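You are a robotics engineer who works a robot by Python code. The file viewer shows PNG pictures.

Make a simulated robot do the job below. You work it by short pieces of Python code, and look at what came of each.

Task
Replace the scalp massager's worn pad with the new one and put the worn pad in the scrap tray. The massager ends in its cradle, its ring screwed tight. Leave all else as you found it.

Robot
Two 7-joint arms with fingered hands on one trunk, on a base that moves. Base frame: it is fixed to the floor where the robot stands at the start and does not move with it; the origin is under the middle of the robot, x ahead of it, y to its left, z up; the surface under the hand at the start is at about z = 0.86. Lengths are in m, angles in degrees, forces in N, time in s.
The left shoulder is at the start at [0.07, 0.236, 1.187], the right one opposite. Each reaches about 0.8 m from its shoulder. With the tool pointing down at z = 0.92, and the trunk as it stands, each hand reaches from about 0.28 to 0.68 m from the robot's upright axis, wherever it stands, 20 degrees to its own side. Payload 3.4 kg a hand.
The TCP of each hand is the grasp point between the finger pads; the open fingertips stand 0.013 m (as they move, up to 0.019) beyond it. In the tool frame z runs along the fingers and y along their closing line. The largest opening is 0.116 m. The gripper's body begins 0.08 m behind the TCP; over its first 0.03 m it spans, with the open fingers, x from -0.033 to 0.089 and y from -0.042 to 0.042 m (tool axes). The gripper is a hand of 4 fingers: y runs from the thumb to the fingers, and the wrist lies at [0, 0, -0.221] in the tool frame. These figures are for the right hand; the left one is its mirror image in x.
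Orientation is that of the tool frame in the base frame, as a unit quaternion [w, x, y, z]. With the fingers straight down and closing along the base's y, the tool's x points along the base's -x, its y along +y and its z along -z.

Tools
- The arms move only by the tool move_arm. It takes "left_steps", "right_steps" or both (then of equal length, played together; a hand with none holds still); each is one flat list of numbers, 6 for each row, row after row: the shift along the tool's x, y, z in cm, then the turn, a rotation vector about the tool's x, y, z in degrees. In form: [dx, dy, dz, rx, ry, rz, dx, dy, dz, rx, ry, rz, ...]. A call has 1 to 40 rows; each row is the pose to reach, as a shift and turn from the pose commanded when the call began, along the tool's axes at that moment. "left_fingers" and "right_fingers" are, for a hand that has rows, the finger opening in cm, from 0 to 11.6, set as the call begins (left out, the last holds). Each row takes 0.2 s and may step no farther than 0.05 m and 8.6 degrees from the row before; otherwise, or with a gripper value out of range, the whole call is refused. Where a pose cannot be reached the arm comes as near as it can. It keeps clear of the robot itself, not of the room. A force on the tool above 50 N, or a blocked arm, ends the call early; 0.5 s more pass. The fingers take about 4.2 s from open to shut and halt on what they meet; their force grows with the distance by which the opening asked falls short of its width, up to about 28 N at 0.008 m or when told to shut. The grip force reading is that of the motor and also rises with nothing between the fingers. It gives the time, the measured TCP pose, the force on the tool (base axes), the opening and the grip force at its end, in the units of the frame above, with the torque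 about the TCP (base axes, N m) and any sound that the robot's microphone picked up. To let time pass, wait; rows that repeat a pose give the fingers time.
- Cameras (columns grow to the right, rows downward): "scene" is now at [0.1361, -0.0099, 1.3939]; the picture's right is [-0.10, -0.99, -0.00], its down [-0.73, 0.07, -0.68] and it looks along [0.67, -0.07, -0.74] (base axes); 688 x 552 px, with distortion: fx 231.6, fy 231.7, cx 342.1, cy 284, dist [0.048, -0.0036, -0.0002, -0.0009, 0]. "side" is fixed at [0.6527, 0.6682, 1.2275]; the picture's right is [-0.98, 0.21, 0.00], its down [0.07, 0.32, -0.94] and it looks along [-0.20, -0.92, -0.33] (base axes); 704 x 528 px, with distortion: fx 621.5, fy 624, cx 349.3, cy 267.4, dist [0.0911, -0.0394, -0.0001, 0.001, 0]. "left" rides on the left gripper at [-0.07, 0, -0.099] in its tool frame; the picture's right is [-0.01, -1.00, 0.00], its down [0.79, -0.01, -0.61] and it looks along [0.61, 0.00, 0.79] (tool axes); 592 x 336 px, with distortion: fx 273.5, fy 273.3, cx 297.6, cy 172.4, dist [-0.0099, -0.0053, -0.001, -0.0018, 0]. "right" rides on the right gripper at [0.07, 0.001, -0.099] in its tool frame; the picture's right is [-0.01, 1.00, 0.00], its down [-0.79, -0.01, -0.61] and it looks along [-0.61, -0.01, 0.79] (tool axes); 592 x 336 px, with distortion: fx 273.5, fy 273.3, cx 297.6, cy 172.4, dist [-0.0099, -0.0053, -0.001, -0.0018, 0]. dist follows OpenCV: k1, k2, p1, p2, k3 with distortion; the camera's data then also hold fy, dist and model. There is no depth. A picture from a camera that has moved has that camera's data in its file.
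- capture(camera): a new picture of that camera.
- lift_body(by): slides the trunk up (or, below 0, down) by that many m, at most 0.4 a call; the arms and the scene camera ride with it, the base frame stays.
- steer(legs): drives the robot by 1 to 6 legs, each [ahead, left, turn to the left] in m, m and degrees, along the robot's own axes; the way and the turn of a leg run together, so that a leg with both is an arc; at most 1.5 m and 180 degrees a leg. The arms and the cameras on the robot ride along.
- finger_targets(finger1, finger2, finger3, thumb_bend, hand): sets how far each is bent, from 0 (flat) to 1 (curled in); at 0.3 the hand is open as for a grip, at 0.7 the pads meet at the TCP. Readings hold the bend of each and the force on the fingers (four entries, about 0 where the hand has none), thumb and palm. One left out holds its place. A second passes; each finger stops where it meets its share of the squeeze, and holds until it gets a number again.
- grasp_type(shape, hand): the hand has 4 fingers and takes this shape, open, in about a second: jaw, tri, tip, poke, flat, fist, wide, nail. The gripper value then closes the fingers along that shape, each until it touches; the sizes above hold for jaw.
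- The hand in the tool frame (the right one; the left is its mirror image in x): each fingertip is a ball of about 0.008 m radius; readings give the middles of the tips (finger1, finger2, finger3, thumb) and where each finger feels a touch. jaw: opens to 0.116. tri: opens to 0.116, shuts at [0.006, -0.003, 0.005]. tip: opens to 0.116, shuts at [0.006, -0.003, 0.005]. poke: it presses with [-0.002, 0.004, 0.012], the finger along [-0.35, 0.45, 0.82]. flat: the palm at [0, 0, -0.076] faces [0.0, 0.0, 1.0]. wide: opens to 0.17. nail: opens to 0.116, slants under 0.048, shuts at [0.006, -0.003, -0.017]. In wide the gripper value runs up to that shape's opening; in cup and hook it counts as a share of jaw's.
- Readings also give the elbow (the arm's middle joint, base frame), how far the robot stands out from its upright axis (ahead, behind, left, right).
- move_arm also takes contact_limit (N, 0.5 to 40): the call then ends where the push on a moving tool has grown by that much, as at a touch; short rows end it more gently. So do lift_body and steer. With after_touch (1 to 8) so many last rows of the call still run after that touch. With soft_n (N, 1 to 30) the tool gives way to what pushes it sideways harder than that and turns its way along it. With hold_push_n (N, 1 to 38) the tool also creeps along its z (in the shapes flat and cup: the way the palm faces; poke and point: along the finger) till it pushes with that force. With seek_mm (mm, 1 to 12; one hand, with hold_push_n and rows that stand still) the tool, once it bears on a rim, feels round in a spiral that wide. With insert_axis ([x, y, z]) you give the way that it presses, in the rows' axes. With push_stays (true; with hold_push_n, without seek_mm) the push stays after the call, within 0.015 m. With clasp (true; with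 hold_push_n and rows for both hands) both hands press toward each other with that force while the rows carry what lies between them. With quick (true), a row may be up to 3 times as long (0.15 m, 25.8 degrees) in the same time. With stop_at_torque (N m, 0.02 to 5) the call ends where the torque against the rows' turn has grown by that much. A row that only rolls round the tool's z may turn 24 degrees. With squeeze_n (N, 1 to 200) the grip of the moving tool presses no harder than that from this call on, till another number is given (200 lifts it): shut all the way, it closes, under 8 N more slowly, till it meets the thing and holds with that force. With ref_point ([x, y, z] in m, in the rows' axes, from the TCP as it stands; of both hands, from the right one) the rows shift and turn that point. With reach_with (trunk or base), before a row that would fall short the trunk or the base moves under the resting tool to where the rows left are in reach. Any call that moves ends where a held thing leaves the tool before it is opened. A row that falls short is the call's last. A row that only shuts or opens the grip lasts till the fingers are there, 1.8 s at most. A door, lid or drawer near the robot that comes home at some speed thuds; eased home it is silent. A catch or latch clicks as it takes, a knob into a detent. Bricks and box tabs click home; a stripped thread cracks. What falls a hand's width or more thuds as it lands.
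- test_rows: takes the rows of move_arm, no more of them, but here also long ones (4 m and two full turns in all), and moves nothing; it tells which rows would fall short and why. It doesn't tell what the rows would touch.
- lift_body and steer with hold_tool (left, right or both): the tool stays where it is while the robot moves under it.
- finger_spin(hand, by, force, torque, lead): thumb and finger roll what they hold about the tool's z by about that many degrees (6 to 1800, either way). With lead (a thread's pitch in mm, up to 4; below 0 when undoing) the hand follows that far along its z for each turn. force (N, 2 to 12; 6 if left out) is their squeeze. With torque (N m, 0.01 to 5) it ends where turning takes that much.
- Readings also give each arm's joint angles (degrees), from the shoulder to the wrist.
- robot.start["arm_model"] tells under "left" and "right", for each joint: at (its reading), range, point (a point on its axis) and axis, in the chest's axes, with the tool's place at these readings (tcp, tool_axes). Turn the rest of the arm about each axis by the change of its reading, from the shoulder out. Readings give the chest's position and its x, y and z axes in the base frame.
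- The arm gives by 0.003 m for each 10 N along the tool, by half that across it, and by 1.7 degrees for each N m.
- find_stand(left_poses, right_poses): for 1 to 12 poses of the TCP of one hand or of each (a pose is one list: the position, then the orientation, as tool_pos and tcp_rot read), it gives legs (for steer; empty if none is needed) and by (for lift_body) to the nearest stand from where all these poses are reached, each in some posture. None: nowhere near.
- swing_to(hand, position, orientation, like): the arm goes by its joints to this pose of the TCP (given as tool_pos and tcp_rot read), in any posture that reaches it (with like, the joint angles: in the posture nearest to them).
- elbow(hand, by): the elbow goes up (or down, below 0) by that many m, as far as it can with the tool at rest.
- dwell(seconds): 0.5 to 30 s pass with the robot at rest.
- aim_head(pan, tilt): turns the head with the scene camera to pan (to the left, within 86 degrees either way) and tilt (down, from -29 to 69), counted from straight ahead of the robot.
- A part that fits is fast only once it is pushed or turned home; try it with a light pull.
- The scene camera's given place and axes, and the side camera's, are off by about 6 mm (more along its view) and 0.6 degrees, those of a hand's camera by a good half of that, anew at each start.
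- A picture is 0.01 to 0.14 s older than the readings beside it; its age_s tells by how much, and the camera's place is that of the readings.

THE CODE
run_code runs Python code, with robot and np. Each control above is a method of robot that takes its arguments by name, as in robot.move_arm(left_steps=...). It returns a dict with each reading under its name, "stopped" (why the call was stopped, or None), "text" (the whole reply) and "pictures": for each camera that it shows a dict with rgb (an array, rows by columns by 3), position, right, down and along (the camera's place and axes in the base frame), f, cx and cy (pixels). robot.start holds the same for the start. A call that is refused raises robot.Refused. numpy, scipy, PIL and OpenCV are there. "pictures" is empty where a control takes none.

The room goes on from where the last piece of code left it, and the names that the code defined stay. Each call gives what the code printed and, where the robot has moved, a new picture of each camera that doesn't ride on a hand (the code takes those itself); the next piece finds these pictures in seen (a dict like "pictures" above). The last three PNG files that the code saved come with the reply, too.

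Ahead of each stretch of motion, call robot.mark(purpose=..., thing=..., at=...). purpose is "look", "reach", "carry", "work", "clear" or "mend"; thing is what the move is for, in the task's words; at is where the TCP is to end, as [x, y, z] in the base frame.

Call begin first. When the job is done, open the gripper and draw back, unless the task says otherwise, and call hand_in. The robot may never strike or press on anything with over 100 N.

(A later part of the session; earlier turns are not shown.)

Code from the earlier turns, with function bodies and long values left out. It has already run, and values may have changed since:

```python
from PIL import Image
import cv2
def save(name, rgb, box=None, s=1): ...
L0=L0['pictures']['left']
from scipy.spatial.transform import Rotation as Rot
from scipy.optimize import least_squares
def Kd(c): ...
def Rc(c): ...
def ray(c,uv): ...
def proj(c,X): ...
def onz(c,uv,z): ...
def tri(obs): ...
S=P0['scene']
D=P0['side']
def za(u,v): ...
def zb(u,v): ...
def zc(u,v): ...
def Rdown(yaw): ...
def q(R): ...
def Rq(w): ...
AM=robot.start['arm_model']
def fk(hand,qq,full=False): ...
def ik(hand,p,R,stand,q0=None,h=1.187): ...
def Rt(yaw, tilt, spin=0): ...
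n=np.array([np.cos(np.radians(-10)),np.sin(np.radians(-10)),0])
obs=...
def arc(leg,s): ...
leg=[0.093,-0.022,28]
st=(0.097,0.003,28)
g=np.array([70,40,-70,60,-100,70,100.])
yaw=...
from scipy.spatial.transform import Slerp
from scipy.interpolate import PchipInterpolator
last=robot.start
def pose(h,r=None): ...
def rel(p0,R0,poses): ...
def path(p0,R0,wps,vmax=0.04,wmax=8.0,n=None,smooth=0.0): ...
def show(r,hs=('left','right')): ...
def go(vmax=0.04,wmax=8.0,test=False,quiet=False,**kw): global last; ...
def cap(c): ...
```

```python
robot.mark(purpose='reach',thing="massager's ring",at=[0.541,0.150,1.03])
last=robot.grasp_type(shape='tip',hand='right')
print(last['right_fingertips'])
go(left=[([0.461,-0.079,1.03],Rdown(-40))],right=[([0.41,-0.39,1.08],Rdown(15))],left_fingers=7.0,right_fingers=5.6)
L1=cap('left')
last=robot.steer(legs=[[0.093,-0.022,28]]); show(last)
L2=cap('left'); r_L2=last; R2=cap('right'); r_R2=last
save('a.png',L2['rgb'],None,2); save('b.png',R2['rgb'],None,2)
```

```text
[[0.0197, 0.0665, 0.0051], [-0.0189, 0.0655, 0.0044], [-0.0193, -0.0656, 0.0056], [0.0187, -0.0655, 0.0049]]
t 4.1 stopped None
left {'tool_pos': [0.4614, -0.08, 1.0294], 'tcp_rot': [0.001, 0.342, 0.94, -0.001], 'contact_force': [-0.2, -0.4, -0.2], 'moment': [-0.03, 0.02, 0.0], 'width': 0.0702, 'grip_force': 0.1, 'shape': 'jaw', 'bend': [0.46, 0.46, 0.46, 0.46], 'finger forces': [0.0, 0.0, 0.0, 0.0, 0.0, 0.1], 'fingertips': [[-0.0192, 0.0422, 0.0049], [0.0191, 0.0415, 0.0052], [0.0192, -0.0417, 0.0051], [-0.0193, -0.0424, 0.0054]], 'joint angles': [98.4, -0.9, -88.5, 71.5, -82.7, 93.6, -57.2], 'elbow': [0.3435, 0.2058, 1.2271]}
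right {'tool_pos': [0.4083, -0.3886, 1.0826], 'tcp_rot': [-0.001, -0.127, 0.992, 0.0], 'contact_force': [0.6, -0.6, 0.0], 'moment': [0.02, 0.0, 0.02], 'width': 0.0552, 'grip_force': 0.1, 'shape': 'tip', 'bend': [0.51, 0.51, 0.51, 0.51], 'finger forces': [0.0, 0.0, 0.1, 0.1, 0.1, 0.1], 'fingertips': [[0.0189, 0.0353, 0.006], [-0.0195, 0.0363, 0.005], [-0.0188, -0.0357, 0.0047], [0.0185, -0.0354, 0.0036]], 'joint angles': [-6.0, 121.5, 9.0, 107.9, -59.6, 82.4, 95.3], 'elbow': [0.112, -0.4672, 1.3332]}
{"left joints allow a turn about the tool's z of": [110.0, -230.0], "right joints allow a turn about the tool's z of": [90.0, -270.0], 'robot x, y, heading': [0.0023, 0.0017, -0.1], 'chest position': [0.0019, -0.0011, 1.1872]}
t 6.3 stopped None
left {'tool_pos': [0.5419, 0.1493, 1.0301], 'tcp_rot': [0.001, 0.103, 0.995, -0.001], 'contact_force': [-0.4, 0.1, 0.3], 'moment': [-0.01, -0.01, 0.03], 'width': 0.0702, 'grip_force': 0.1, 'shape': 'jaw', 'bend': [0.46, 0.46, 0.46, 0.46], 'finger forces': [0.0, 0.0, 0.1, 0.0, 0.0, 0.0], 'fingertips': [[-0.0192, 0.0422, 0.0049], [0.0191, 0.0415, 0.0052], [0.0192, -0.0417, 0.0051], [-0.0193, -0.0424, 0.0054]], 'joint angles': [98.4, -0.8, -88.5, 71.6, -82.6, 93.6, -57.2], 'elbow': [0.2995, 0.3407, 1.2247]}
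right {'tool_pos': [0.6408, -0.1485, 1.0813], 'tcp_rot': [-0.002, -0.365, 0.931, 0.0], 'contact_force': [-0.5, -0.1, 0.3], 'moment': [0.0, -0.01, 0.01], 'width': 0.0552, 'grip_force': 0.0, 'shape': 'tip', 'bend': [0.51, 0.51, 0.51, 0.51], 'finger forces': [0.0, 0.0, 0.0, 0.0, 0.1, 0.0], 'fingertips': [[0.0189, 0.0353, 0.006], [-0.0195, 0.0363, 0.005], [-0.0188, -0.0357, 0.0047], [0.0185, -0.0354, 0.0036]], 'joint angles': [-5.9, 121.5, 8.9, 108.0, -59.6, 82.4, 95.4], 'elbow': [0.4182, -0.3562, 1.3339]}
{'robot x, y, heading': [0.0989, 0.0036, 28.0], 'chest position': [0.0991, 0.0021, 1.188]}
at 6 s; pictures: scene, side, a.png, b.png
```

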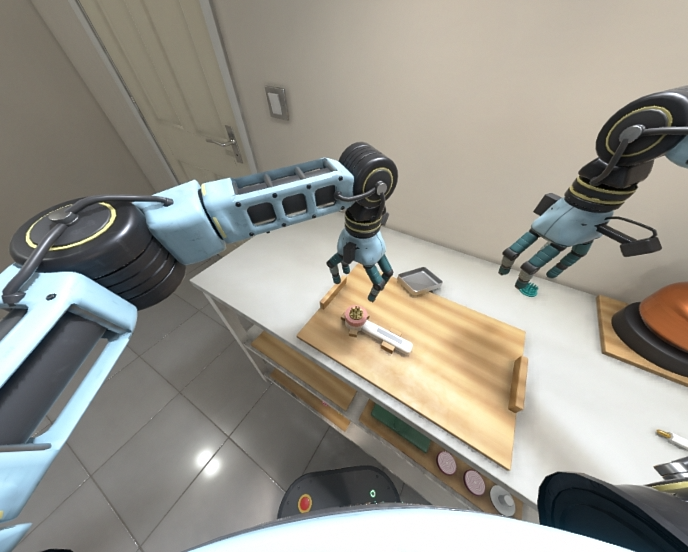

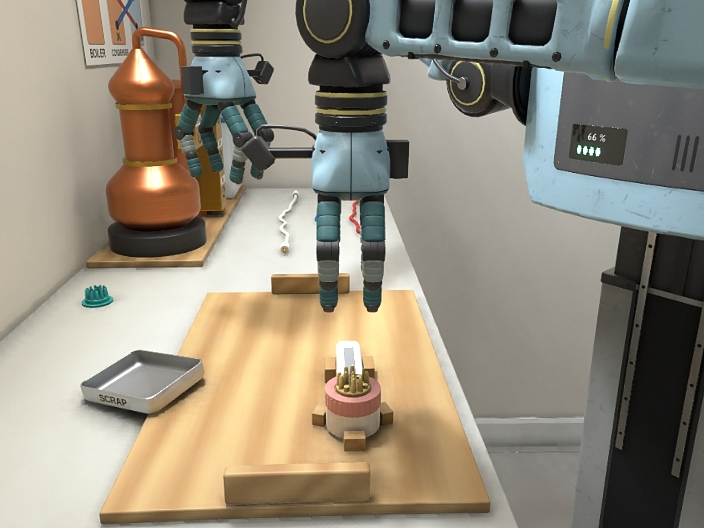

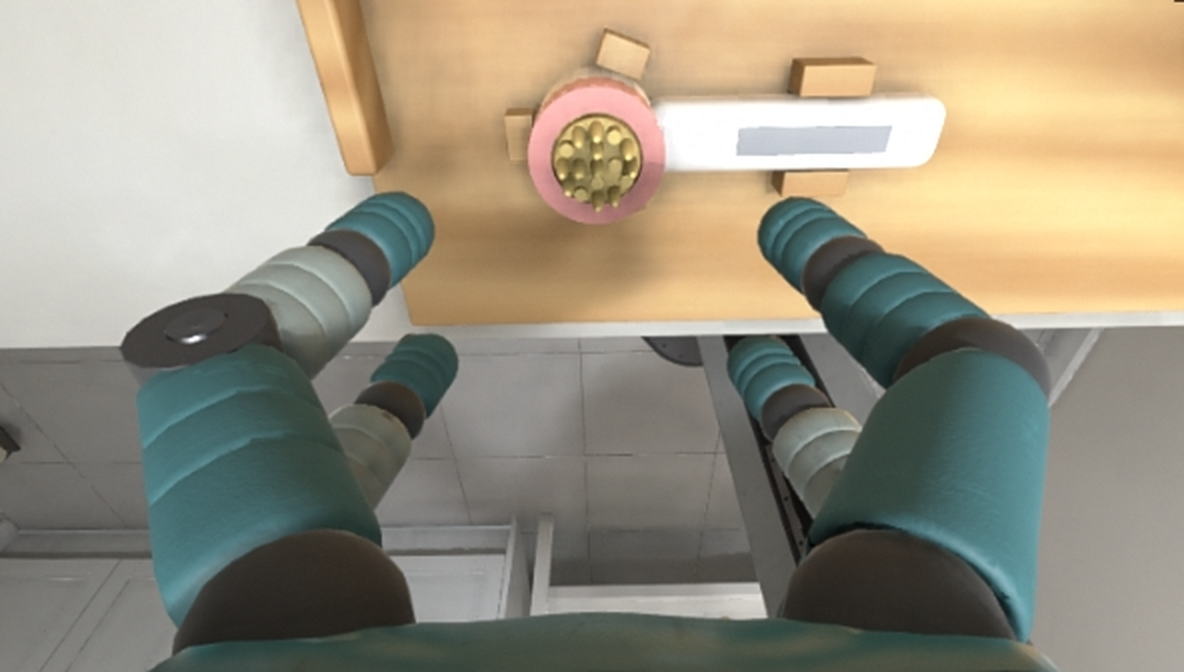

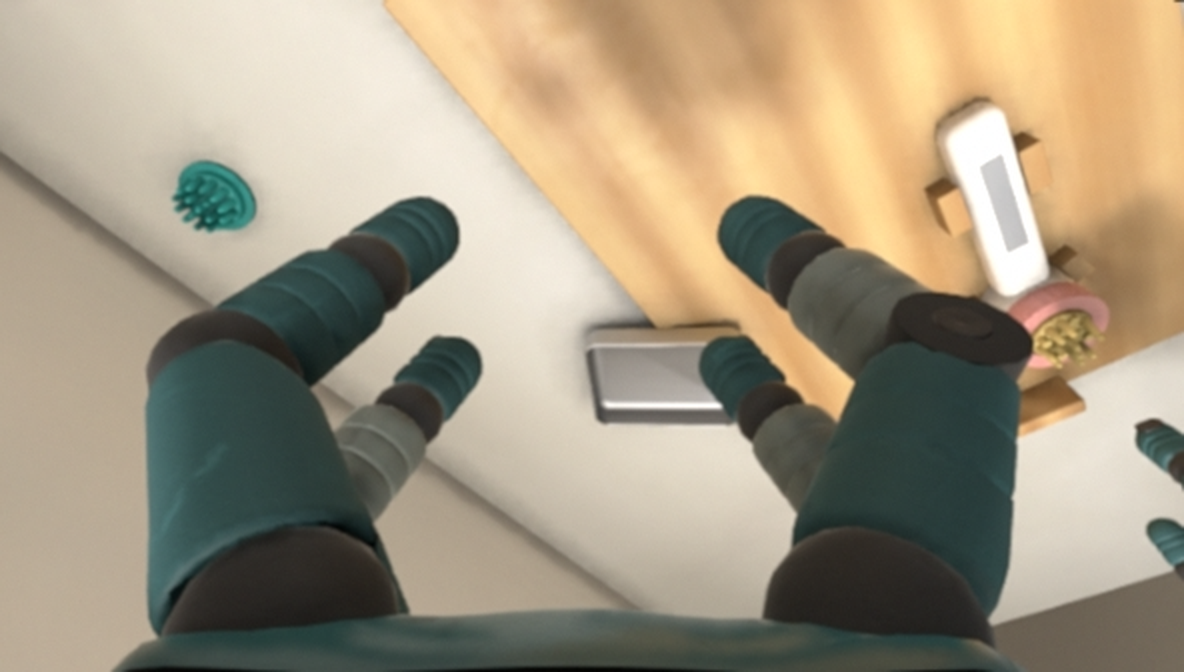

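```python
S2=seen['scene'];D2=seen['side']
def avgcap(c,n=4):
    ps=[cap(c) for _ in range(n)]; o=dict(ps[-1]); o['rgb']=np.mean([p['rgb'].astype(float) for p in ps],0).astype(np.uint8); return o
def circ(c,r,nn=72,R=None):
    a=np.linspace(0,2*np.pi,nn,endpoint=False); P=np.c_[r*np.cos(a),r*np.sin(a),0*a]
    if R is not None: P=R.apply(P)
    return np.array(c)+P
def over(name,c,box,s,sets=()):
    im=np.array(Image.fromarray(np.asarray(c['rgb']).astype(np.uint8)).crop(box).resize(((box[2]-box[0])*s,(box[3]-box[1])*s),Image.BICUBIC))
    cols=[(255,0,0),(0,0,255),(0,200,0),(255,0,255),(255,255,0),(0,255,255)]
    for i,X in enumerate(sets):
        for u,v in proj(c,X): cv2.circle(im,(int(round((u+0.5-box[0])*s)),int(round((v+0.5-box[1])*s))),2,cols[i%6],-1)
    Image.fromarray(im).save(name)
def tips(h,r=None):
    r=r or last; p,R=pose(h,r); return p+R.apply(np.array(r[h+'_fingertips']))
def ball(c,X,r=0.008):
    v=np.array(X)-c['position']; v/=np.linalg.norm(v)
    return circ(X,r,24,Rot.align_vectors([v],[[0,0,1]])[0])
C=np.array([0.5412,0.1502,0.9203])
over('a.png',L2,(240,10,360,130),8,[circ(C,0.027)])
over('b.png',D2,(295,270,415,460),5,[circ(C,0.027),np.vstack([ball(D2,t) for t in tips('left')])])
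over('c.png',L2,(150,80,450,230),4,[np.vstack([ball(L2,t) for t in tips('left')])])
```

```text
at 6 s; pictures: a.png, b.png, c.png
```

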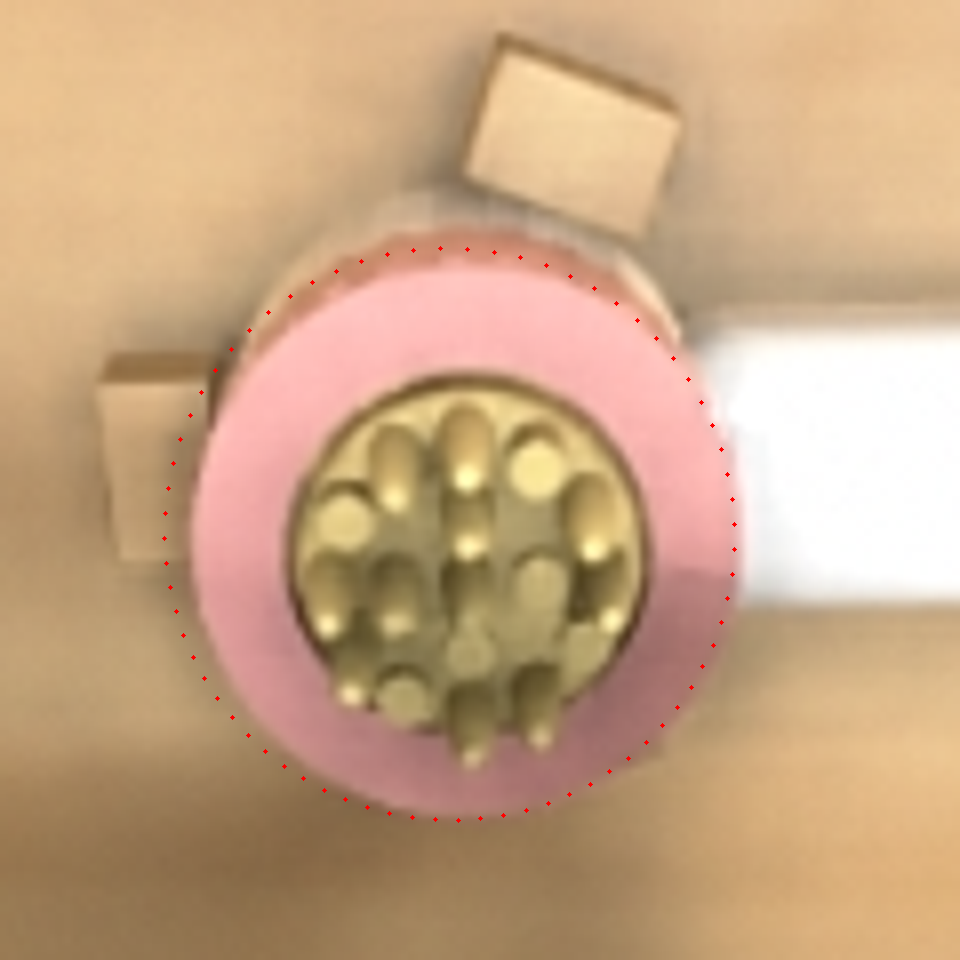

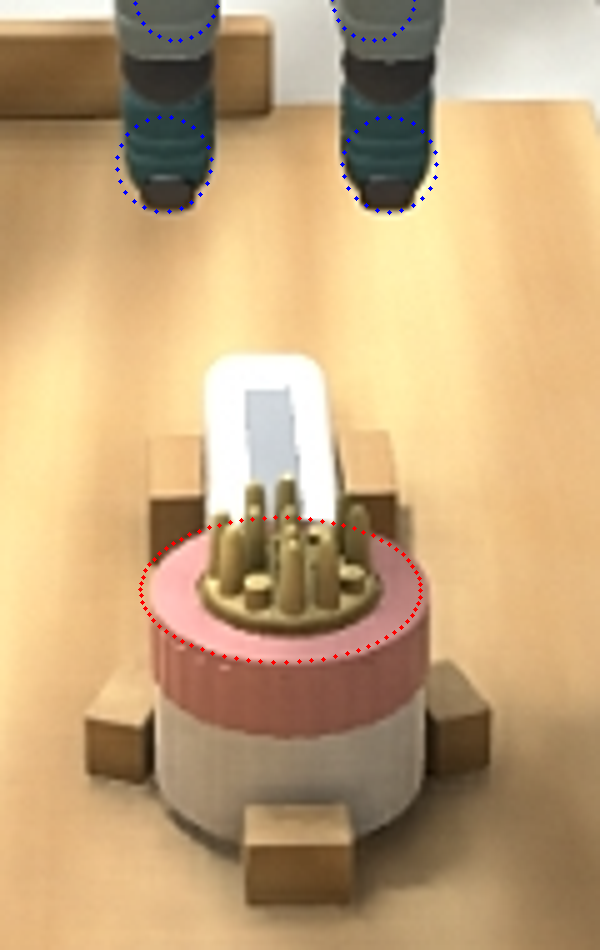

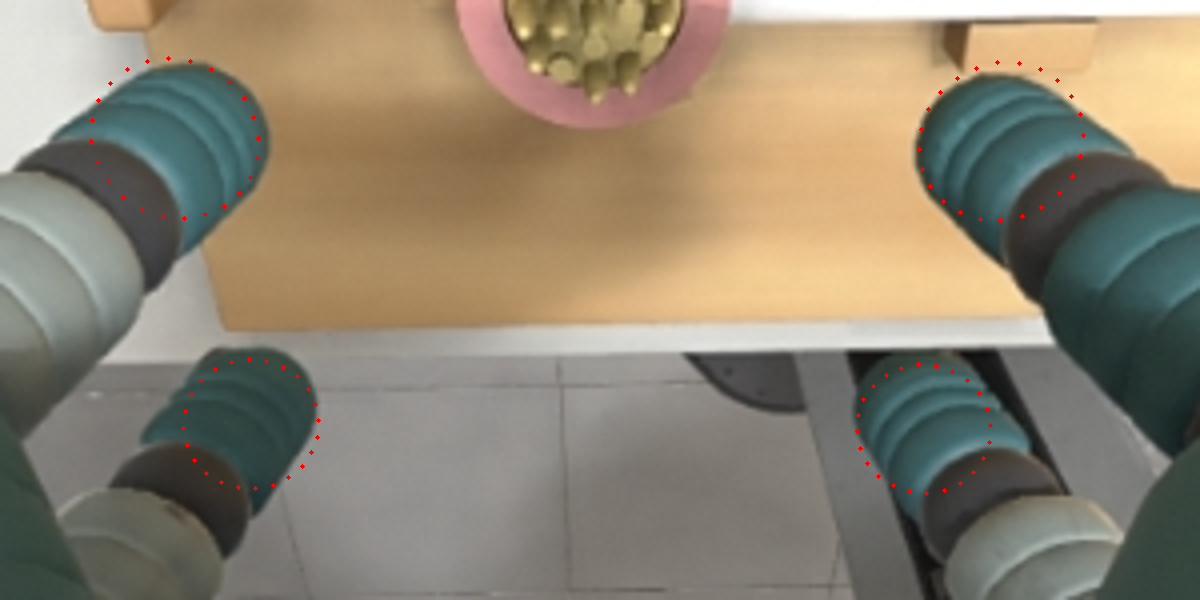

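```python
def px(box,s,u,v): return (box[0]+u/s-0.5,box[1]+v/s-0.5)
def fitcirc(obs,x0):
    def f(x):
        return [np.linalg.norm(onz(c,uv,x[2])[:2]-x[:2])-x[3] for c,uvs in obs for uv in uvs]
    s=least_squares(f,x0); return s.x.round(4),np.round(s.fun*1000,1)
b=(240,10)
oL=[px(b,8,*p) for p in [(468,265),(192,540),(744,540),(470,820),(272,738),(665,740),(275,345)]]
oD=[za(*p) for p in [(271,412),(607,412),(440,497),(330,476),(550,476)]]
print(fitcirc([(L2,oL),(D,oD)],[0.54,0.15,0.92,0.027]))
print(tri([(L2,px(b,8,468,545)),(D,za(439,410))]))
print('centre nub', tri([(L2,px(b,8,468,480)),(D2,px((295,270),5,222,516))]))
C=np.array([0.5392,0.1488,0.920])
over('a.png',D2,(305,345,405,460),8,[circ(C,0.0265),circ(C-[0,0,0.017],0.0265),circ(C-[0,0,0.045],0.026),circ(C+[0,0,0.016],0.0135)])
go(left=[([0.5392,0.1488,0.965],Rdown(-112))],test=True)
```

```text
(array([0.5392, 0.1487, 0.9183, 0.0266]), array([ 0.3, -0. , -0.2, -0.4, -0.3, -0.2,  0.1,  0.1,  0.8, -0.2, -0.3,
        0.2]))
(array([0.5398, 0.1485, 0.9176]), array([0.0011, 0.0011]))
centre nub (array([0.5519, 0.1463, 0.9346]), array([0.0001, 0.0001]))
15 every row is in reach
left fingertips at the last pose, as now bent (base frame): [[0.57, 0.114, 0.96], [0.584, 0.15, 0.96], [0.506, 0.181, 0.96], [0.491, 0.146, 0.96]]
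at 6 s; pictures: scene, side, a.png
```

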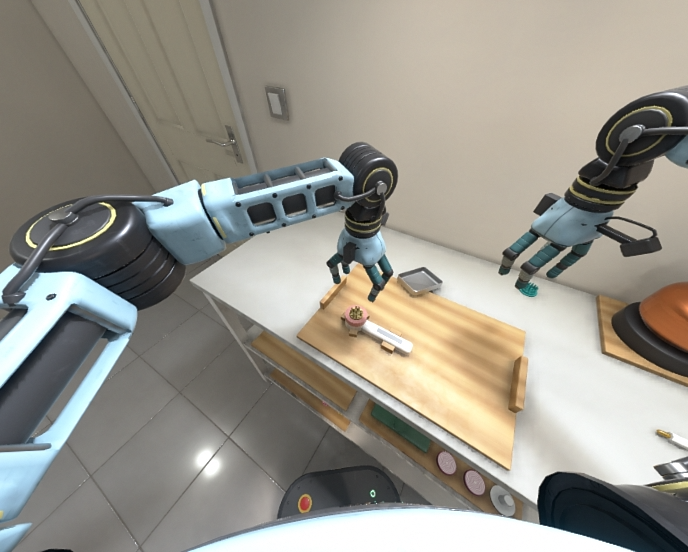

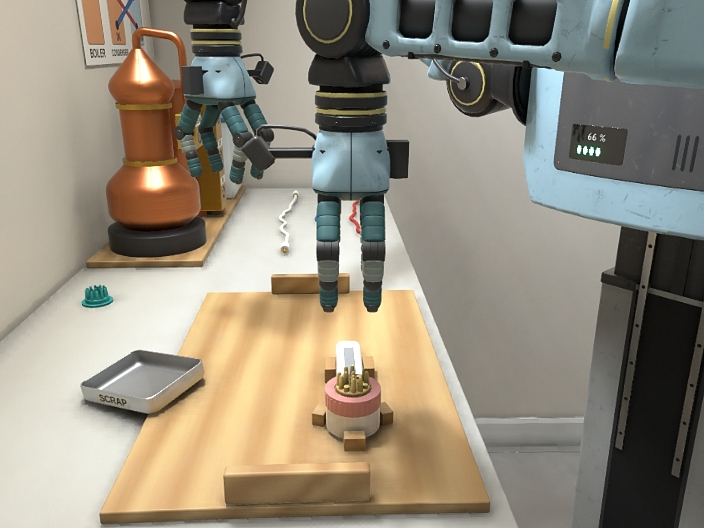

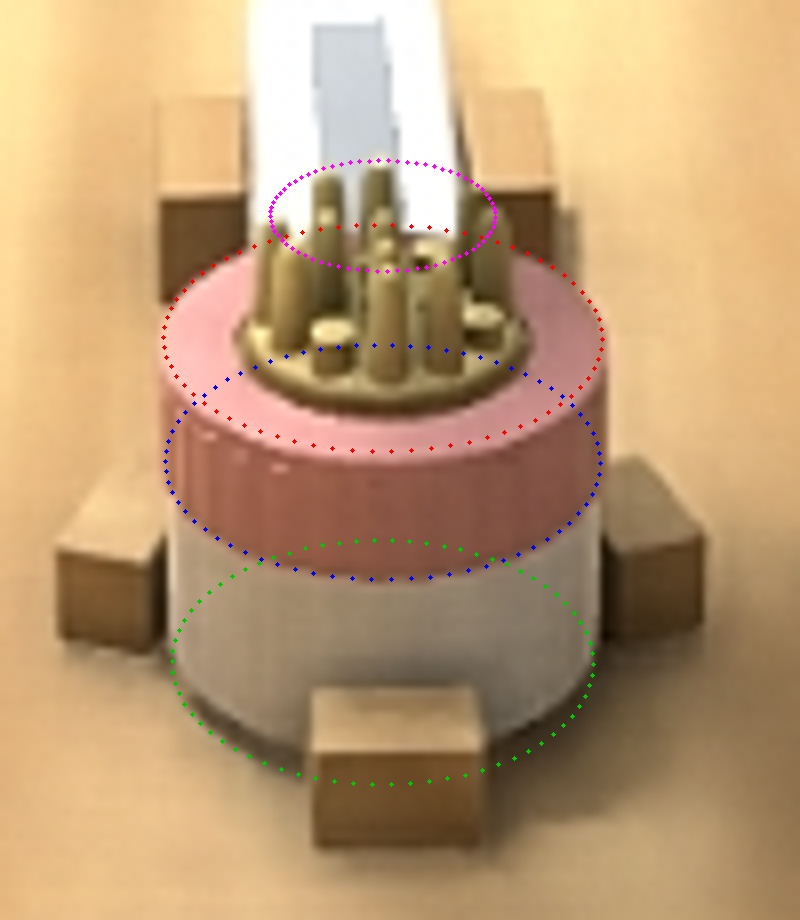

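```python
robot.mark(purpose='reach',thing="massager's ring",at=[0.5392,0.1487,0.9165])
go(left=[([0.5392,0.1487,0.952],Rdown(-116))],left_fingers=6.0)
L3=avgcap('left'); r_L3=last; D3=cap('side')
C=np.array([0.5392,0.1487,0.9183])
over('a.png',L3,(215,50,385,220),6,[circ(C,0.0266),np.vstack([ball(L3,t) for t in tips('left')])])
over('b.png',D3,(285,300,425,460),6,[circ(C,0.0266),np.vstack([ball(D3,t) for t in tips('left')])])
```

```text
t 9.8 stopped None
left {'tool_pos': [0.5379, 0.1481, 0.9525], 'tcp_rot': [-0.001, 0.847, 0.531, 0.001], 'contact_force': [0.2, 0.2, -0.4], 'moment': [0.0, 0.01, 0.05], 'width': 0.0598, 'grip_force': 0.1, 'shape': 'jaw', 'bend': [0.49, 0.49, 0.49, 0.49], 'finger forces': [0.0, 0.1, 0.1, 0.0, 0.1, 0.1], 'fingertips': [[-0.019, 0.0379, 0.0045], [0.0192, 0.0382, 0.004], [0.0191, -0.0374, 0.0047], [-0.0191, -0.0386, 0.0043]], 'joint angles': [90.1, -0.1, -92.5, 73.9, -89.4, 87.6, -160.0], 'elbow': [0.3028, 0.3458, 1.1853]}
{"left joints allow a turn about the tool's z of": [10.0, -330.0], 'robot x, y, heading': [0.0989, 0.0036, 28.0], 'chest position': [0.1019, 0.0022, 1.1888]}
at 10 s; pictures: scene, side, a.png, b.png
```

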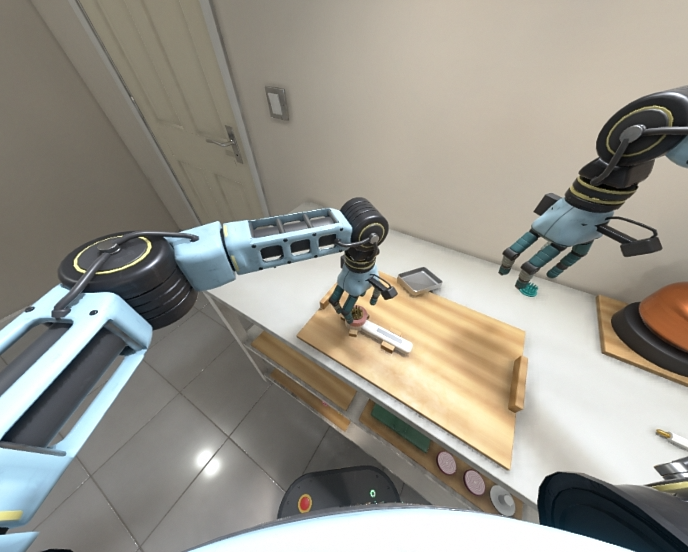

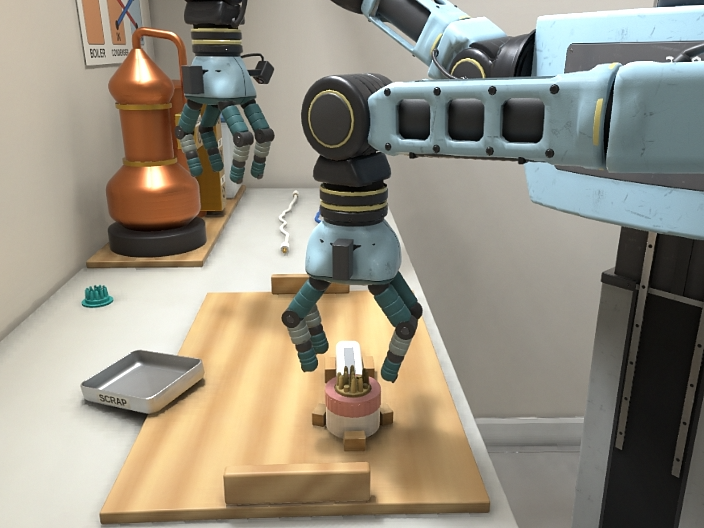

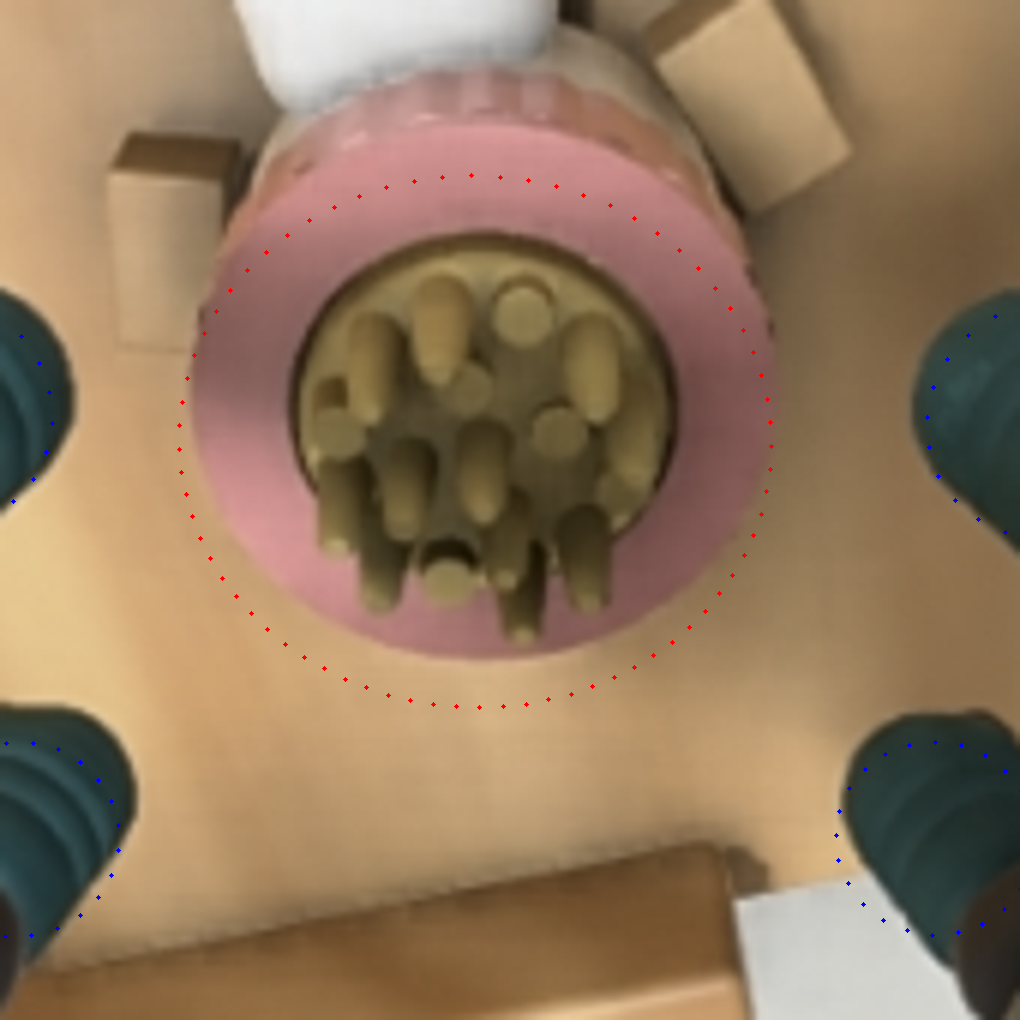

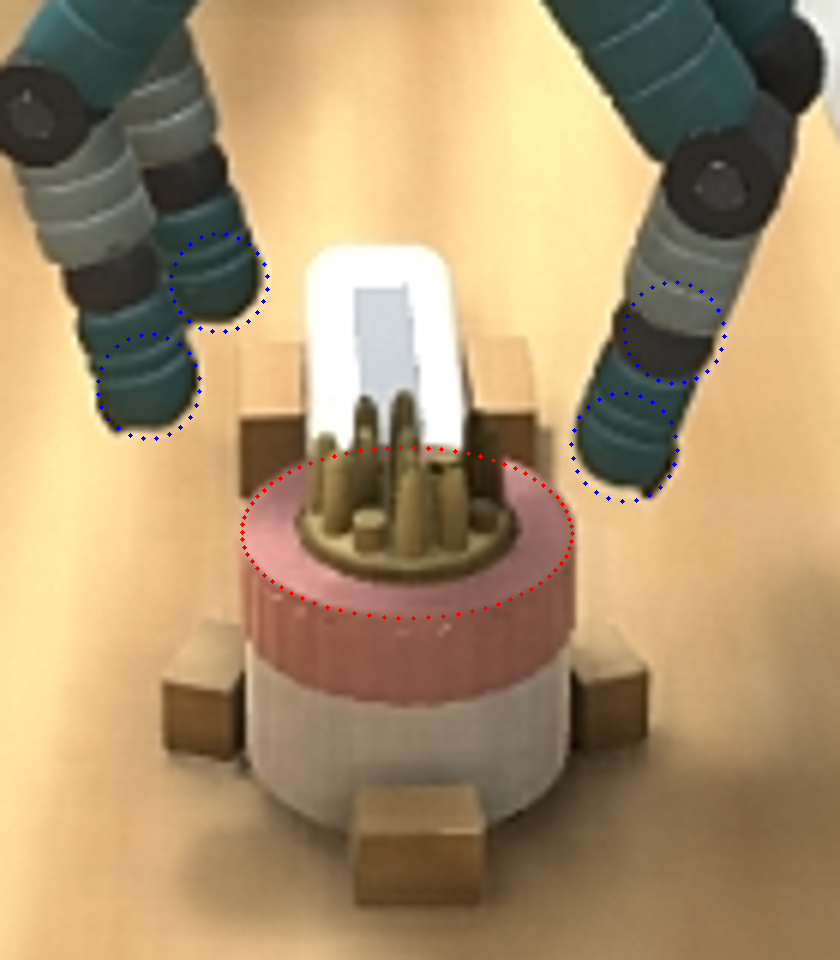

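```python
def adj(c,e):
    o=dict(c); R=Rc(c); o['position']=np.array(c['position'])+R.T@np.array(e[:3])
    R2_=Rot.from_rotvec(e[3:6]).as_matrix()@R; o['right'],o['down'],o['along']=R2_; return o
b3=(215,50)
oL3=[px(b3,6,*p) for p in [(485,123),(191,385),(776,380),(485,660),(290,590),(680,585),(290,195),(680,190)]]
circ_obs=[('L',L2,oL),('L',L3,oL3),('D',D,oD)]
b2=(240,10); bD=(305,345)
pts={
 'bnl':[('D',D,(490,502)),('S',S,zb(2,626)),('L',L0,zc(428,123)),('L',L2,zc(411,324))],
 'bnr':[('D',D,(413.5,290)),('S',S,zb(972,686)),('L',L0,zc(1070,246))],
 'bfl':[('D',D,(100,514)),('S',S,zb(203,203))],
 'bfr':[('D',D,(208,293)),('S',S,zb(917,236))],
 'nubc':[('L',L2,px(b2,8,469,625)),('L',L3,px(b3,6,485,510)),('D',D2,px(bD,8,383,221))],
 'stub':[('L',L2,px(b2,8,343,521)),('L',L3,px(b3,6,450,582)),('D',D2,px(bD,8,333,332))],
 'stub2':[('L',L2,px(b2,8,405,698)),('L',L3,px(b3,6,622,498)),('D',D2,px(bD,8,482,318))],
}
tD2=tips('left',r_L2); tD3=tips('left',r_L3)
known=[]
for X in tD2:
    uv=proj(D2,X)[0]
    if uv[1]>285: known.append(('D',D2,X,uv+np.array([0,-0.6])))
for X in tD3: known.append(('D',D3,X,proj(D3,X)[0]+np.array([-0.3,-0.8])))
names=list(pts); X0=[tri([(c,uv) for _,c,uv in pts[k]])[0] for k in names]
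sig={'L':[.002]*3+[.004]*3,'D':[.0035,.0035,.006]+[.006]*3,'S':[.0035,.0035,.006]+[.006]*3}
def f(x):
    E={'L':x[0:6],'D':x[6:12],'S':x[12:18]}; c4=x[18:22]; res=[]
    for k in E: res+=list(E[k]/np.array(sig[k]))
    for k,c,uvs in circ_obs:
        cc=adj(c,E[k]); res+=[(np.linalg.norm(onz(cc,uv,c4[2])[:2]-c4[:2])-c4[3])/0.0008 for uv in uvs]
    for i,nm in enumerate(names):
        for k,c,uv in pts[nm]: res+=list((proj(adj(c,E[k]),x[22+3*i:25+3*i])[0]-uv)/1.5)
    for k,c,X,uv in known: res+=list((proj(adj(c,E[k]),X)[0]-uv)/2.0)
    return np.array(res)
s=least_squares(f,np.r_[np.zeros(18),C,0.0266,np.ravel(X0)],x_scale=0.001)
print(s.x[:18].reshape(3,6).round(4),s.x[18:22].round(4),s.cost, np.sqrt(np.diag(np.linalg.inv(s.jac.T@s.jac)))[18:22].round(4))
print(dict(zip(names,s.x[22:].reshape(-1,3).round(4))))
EL,ED,ES=s.x[:18].reshape(3,6); C=s.x[18:21]; rr=s.x[21]
c=adj(L3,EL); over('a.png',c,(165,50,435,230),4,[circ(C,rr),np.vstack([ball(c,t) for t in tips('left')])])
```

```text
[[ 0.0007  0.0025 -0.0019  0.0003 -0.0018 -0.0001]
 [ 0.0002  0.0007 -0.0008  0.0003 -0.0015  0.0013]
 [-0.0009  0.0031 -0.0008  0.0061  0.0018 -0.0004]] [0.5369 0.1479 0.9165 0.0269] 6.7617754775314 [0.0004 0.0004 0.001  0.0003]
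{'bnl': array([0.4492, 0.2745, 0.8722]), 'bnr': array([ 0.3671, -0.189 ,  0.8753]), 'bfl': array([0.7598, 0.2244, 0.8751]), 'bfr': array([ 0.678 , -0.2461,  0.8736]), 'nubc': array([0.5369, 0.148 , 0.9331]), 'stub': array([0.5454, 0.158 , 0.9244]), 'stub2': array([0.5274, 0.1566, 0.9239])}
at 10 s; pictures: a.png
```

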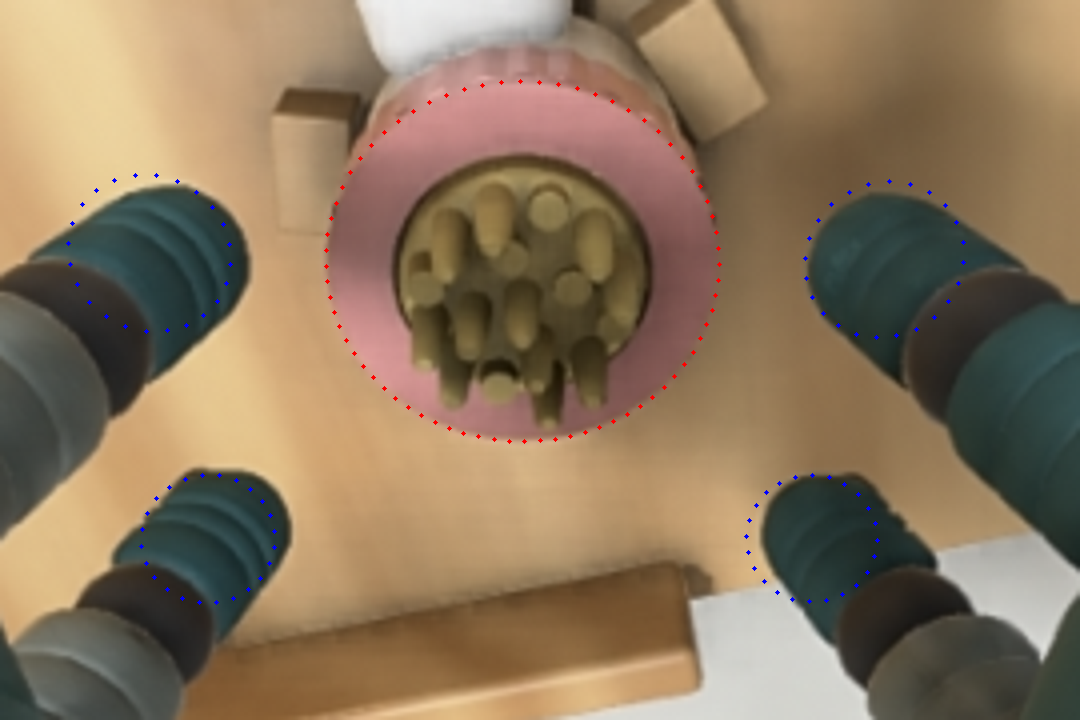

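```python
l2=adj(L2,EL); d=adj(D,ED)
print(tri([(l2,zc(891,126)),(d,za(386,168))]),tri([(l2,zc(887,153)),(d,za(440,166))]))
print('block',tri([(l2,px(b2,8,100,384)),(d,px(bD,8,312,750))]))
over('a.png',adj(D3,ED),(305,345,405,460),8,[circ(C,rr),circ(C-[0,0,0.0155],rr),circ(C-[0,0,0.042],0.026)])
```

```text
(array([0.5213, 0.0272, 0.8985]), array([0., 0.])) (array([0.5103, 0.0274, 0.8981]), array([0.0003, 0.0003]))
block (array([0.5538, 0.1846, 0.8867]), array([0.0002, 0.0002]))
at 10 s; pictures: a.png
```

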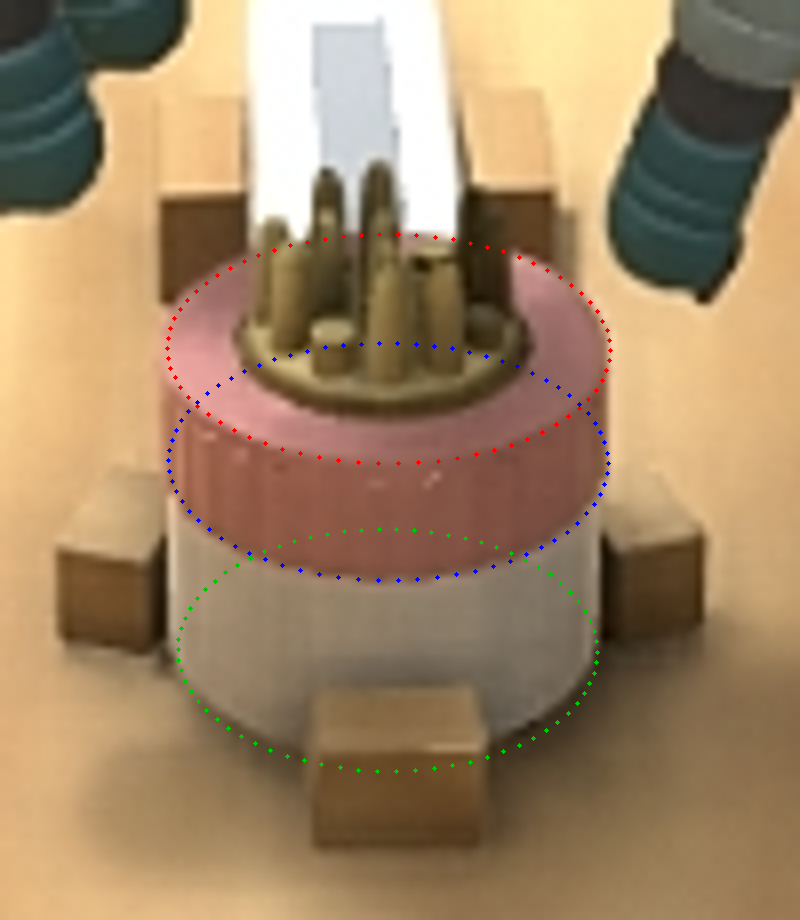

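```python
go(left=[([0.5372,0.148,0.9155],Rdown(-116))],vmax=0.015,left_fingers=5.2)
last=robot.move_arm(left_steps=[0]*6,left_fingers=3.2,squeeze_n=22); show(last,['left'])
r_grip=last
L4=avgcap('left'); D4=avgcap('side')
over('a.png',adj(L4,EL),(165,50,435,260),4,[circ(C,rr)])
over('b.png',adj(D4,ED),(285,320,425,460),6,[circ(C,rr)])
```

```text
t 11.0 stopped None
left {'tool_pos': [0.5382, 0.149, 0.9157], 'tcp_rot': [0.002, 0.85, 0.527, -0.001], 'contact_force': [0.0, 0.6, -0.4], 'moment': [-0.01, -0.01, 0.03], 'width': 0.0518, 'grip_force': 0.0, 'shape': 'jaw', 'bend': [0.52, 0.52, 0.52, 0.51], 'finger forces': [0.0, 0.1, 0.0, 0.0, 0.1, 0.0], 'fingertips': [[-0.0185, 0.0337, 0.0051], [0.0187, 0.0352, 0.0046], [0.0183, -0.034, 0.0054], [-0.0184, -0.0336, 0.0044]], 'joint angles': [86.6, -0.3, -95.0, 73.1, -91.7, 83.9, -160.8], 'elbow': [0.3024, 0.3459, 1.1729]}
{"left joints allow a turn about the tool's z of": [10.0, -330.0], 'robot x, y, heading': [0.0989, 0.0036, 28.0], 'chest position': [0.1018, 0.0022, 1.1888]}
t 12.5 stopped None
left {'tool_pos': [0.5381, 0.1492, 0.9153], 'tcp_rot': [0.003, 0.85, 0.526, -0.002], 'contact_force': [-0.2, -0.6, 0.0], 'mean force': [-0.45, 0.07, -0.09], 'moment': [0.03, 0.01, -0.08], 'width': 0.0384, 'grip_force': 21.9, 'shape': 'jaw', 'bend': [0.57, 0.57, 0.58, 0.57], 'finger forces': [18.8, 18.7, 18.4, 0.0, 18.5, 0.0], 'fingertips': [[-0.0195, 0.0273, 0.0042], [0.0193, 0.0266, 0.0038], [0.0191, -0.0259, 0.0044], [-0.0194, -0.0251, 0.0036]], 'touch': [[-0.0147, 0.0238, 0.0043], [0.0163, 0.0224, 0.0039], [0.0148, -0.0215, 0.0036], [-0.016, -0.0214, 0.0041]], 'joint angles': [86.6, -0.3, -95.0, 73.2, -91.7, 83.9, -160.9], 'elbow': [0.3024, 0.3459, 1.1729]}
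{"left joints allow a turn about the tool's z of": [10.0, -330.0], 'robot x, y, heading': [0.0989, 0.0036, 28.0], 'chest position': [0.1019, 0.0023, 1.1887]}
at 12 s; pictures: scene, side, a.png, b.png
```

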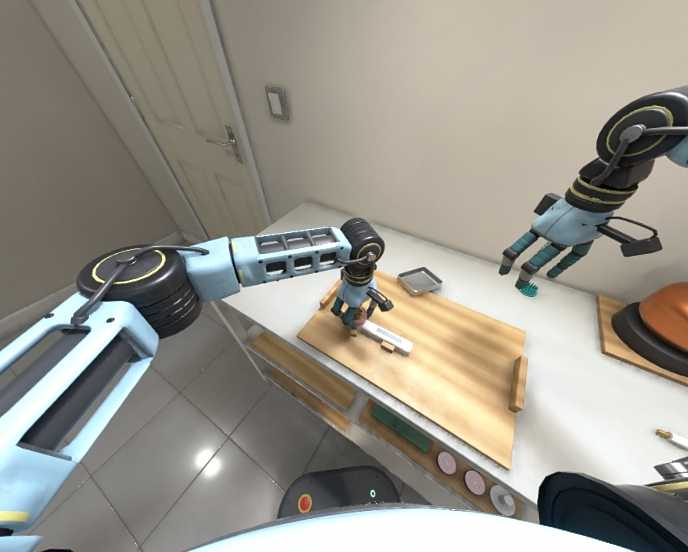

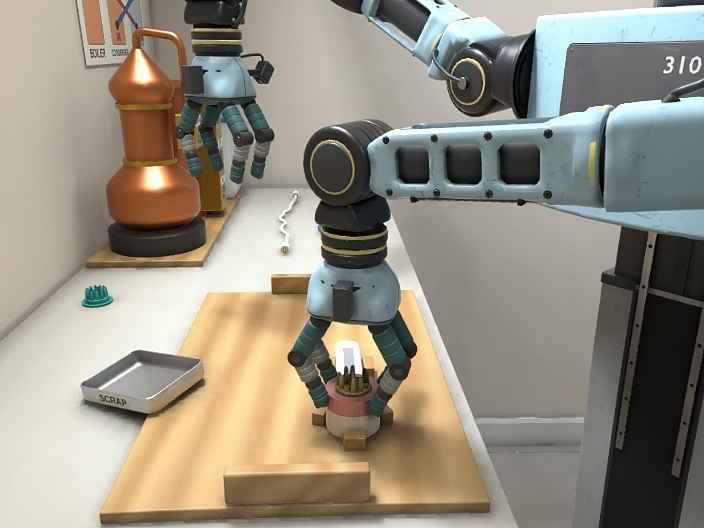

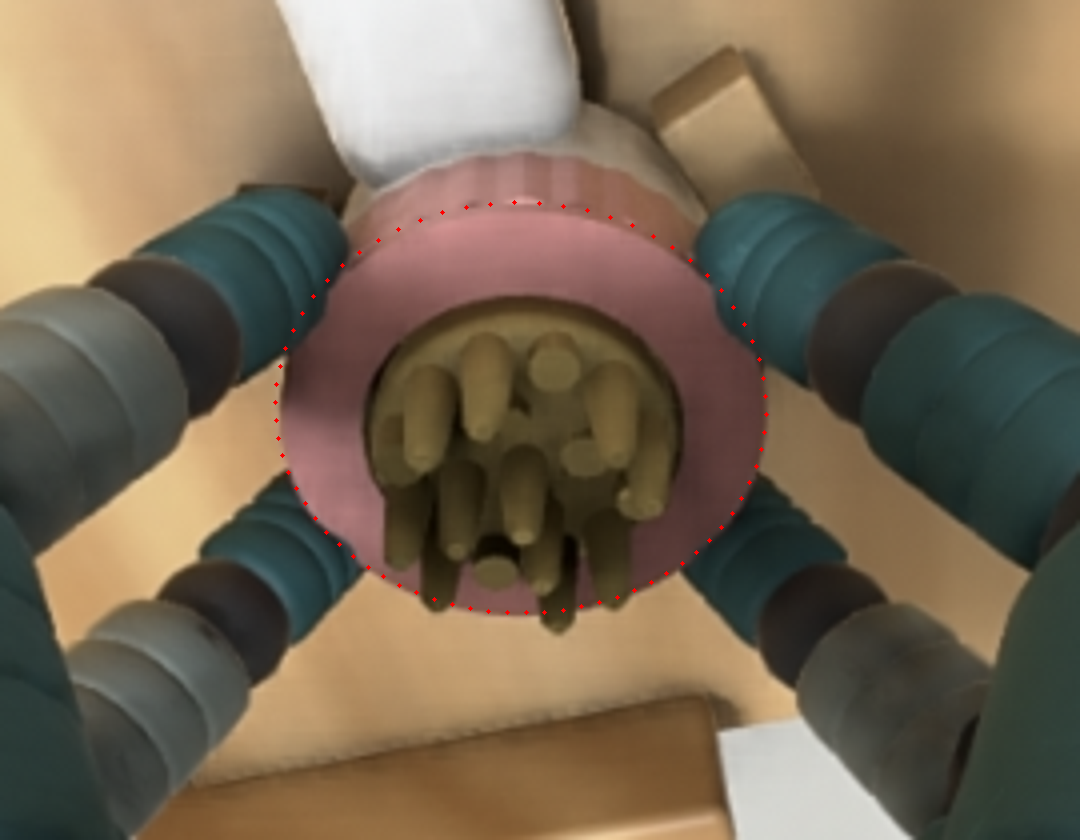

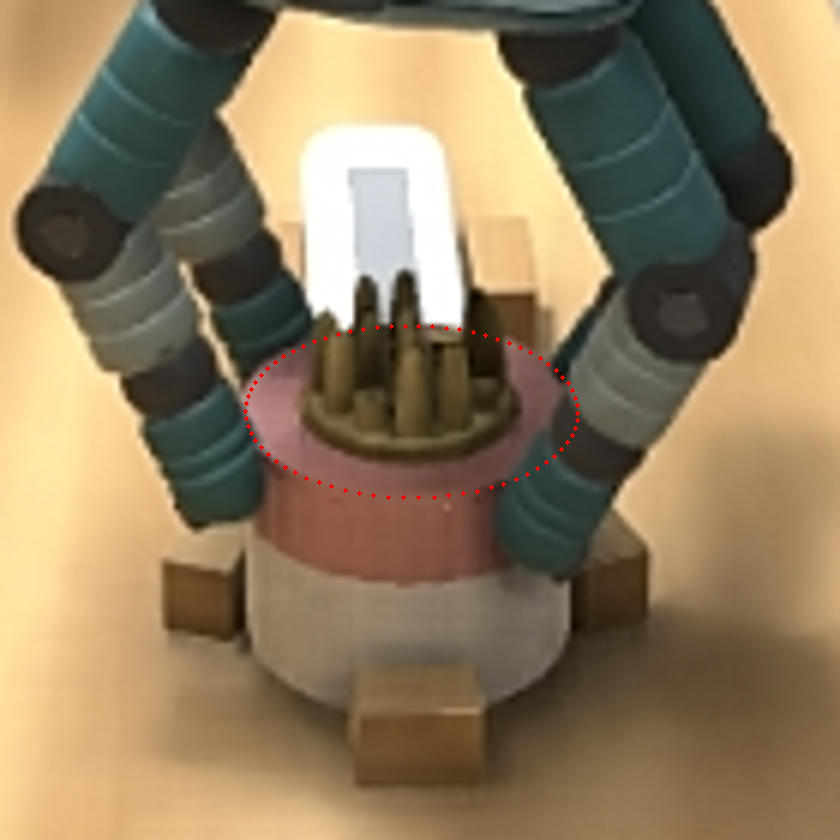

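```python
robot.mark(purpose='work',thing="massager's ring",at=[0.538,0.149,0.918])
def twist(angs,lead=0.0,**kw):
    # angs: CCW from above (deg), lead in mm per turn
    global last
    rows=[]
    for a in angs: rows+=[0,0,float(-a/360*lead/10),0,0,float(-a)]
    last=robot.move_arm(left_steps=rows,**kw); show(last,['left']); print('yaw',yaw('left'))
def yaw(h): return round(float((pose(h)[1]*Rdown(0).inv()).as_euler('zyx',degrees=True)[0]),1)
twist([3,6,9],stop_at_torque=0.9)
L5=avgcap('left'); D5=avgcap('side')
over('a.png',adj(L5,EL),(165,50,435,260),4,[circ(C,rr)])
over('b.png',adj(D5,ED),(285,320,425,460),6,[circ(C,rr)])
```

```text
t 13.7 stopped None
left {'tool_pos': [0.5378, 0.1475, 0.9153], 'tcp_rot': [-0.001, 0.807, 0.591, 0.0], 'contact_force': [-0.9, 1.1, -1.0], 'moment': [-0.02, 0.03, -0.21], 'width': 0.0383, 'grip_force': 22.1, 'shape': 'jaw', 'bend': [0.57, 0.57, 0.58, 0.57], 'finger forces': [21.3, 19.7, 21.7, 0.0, 19.4, 0.0], 'fingertips': [[-0.0195, 0.0273, 0.0042], [0.0193, 0.0266, 0.0038], [0.0191, -0.0259, 0.0044], [-0.0194, -0.0251, 0.0036]], 'touch': [[-0.0147, 0.0227, 0.0041], [0.0159, 0.0224, 0.0043], [0.0151, -0.022, 0.0039], [-0.016, -0.0208, 0.0045]], 'joint angles': [86.6, -0.7, -95.1, 72.9, -91.8, 84.1, -151.9], 'elbow': [0.3056, 0.3442, 1.1713]}
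{"left joints allow a turn about the tool's z of": [20.0, -320.0], 'robot x, y, heading': [0.0989, 0.0036, 28.0], 'chest position': [0.1016, 0.0026, 1.1887]}
yaw -107.6
at 14 s; pictures: scene, side, a.png, b.png
```

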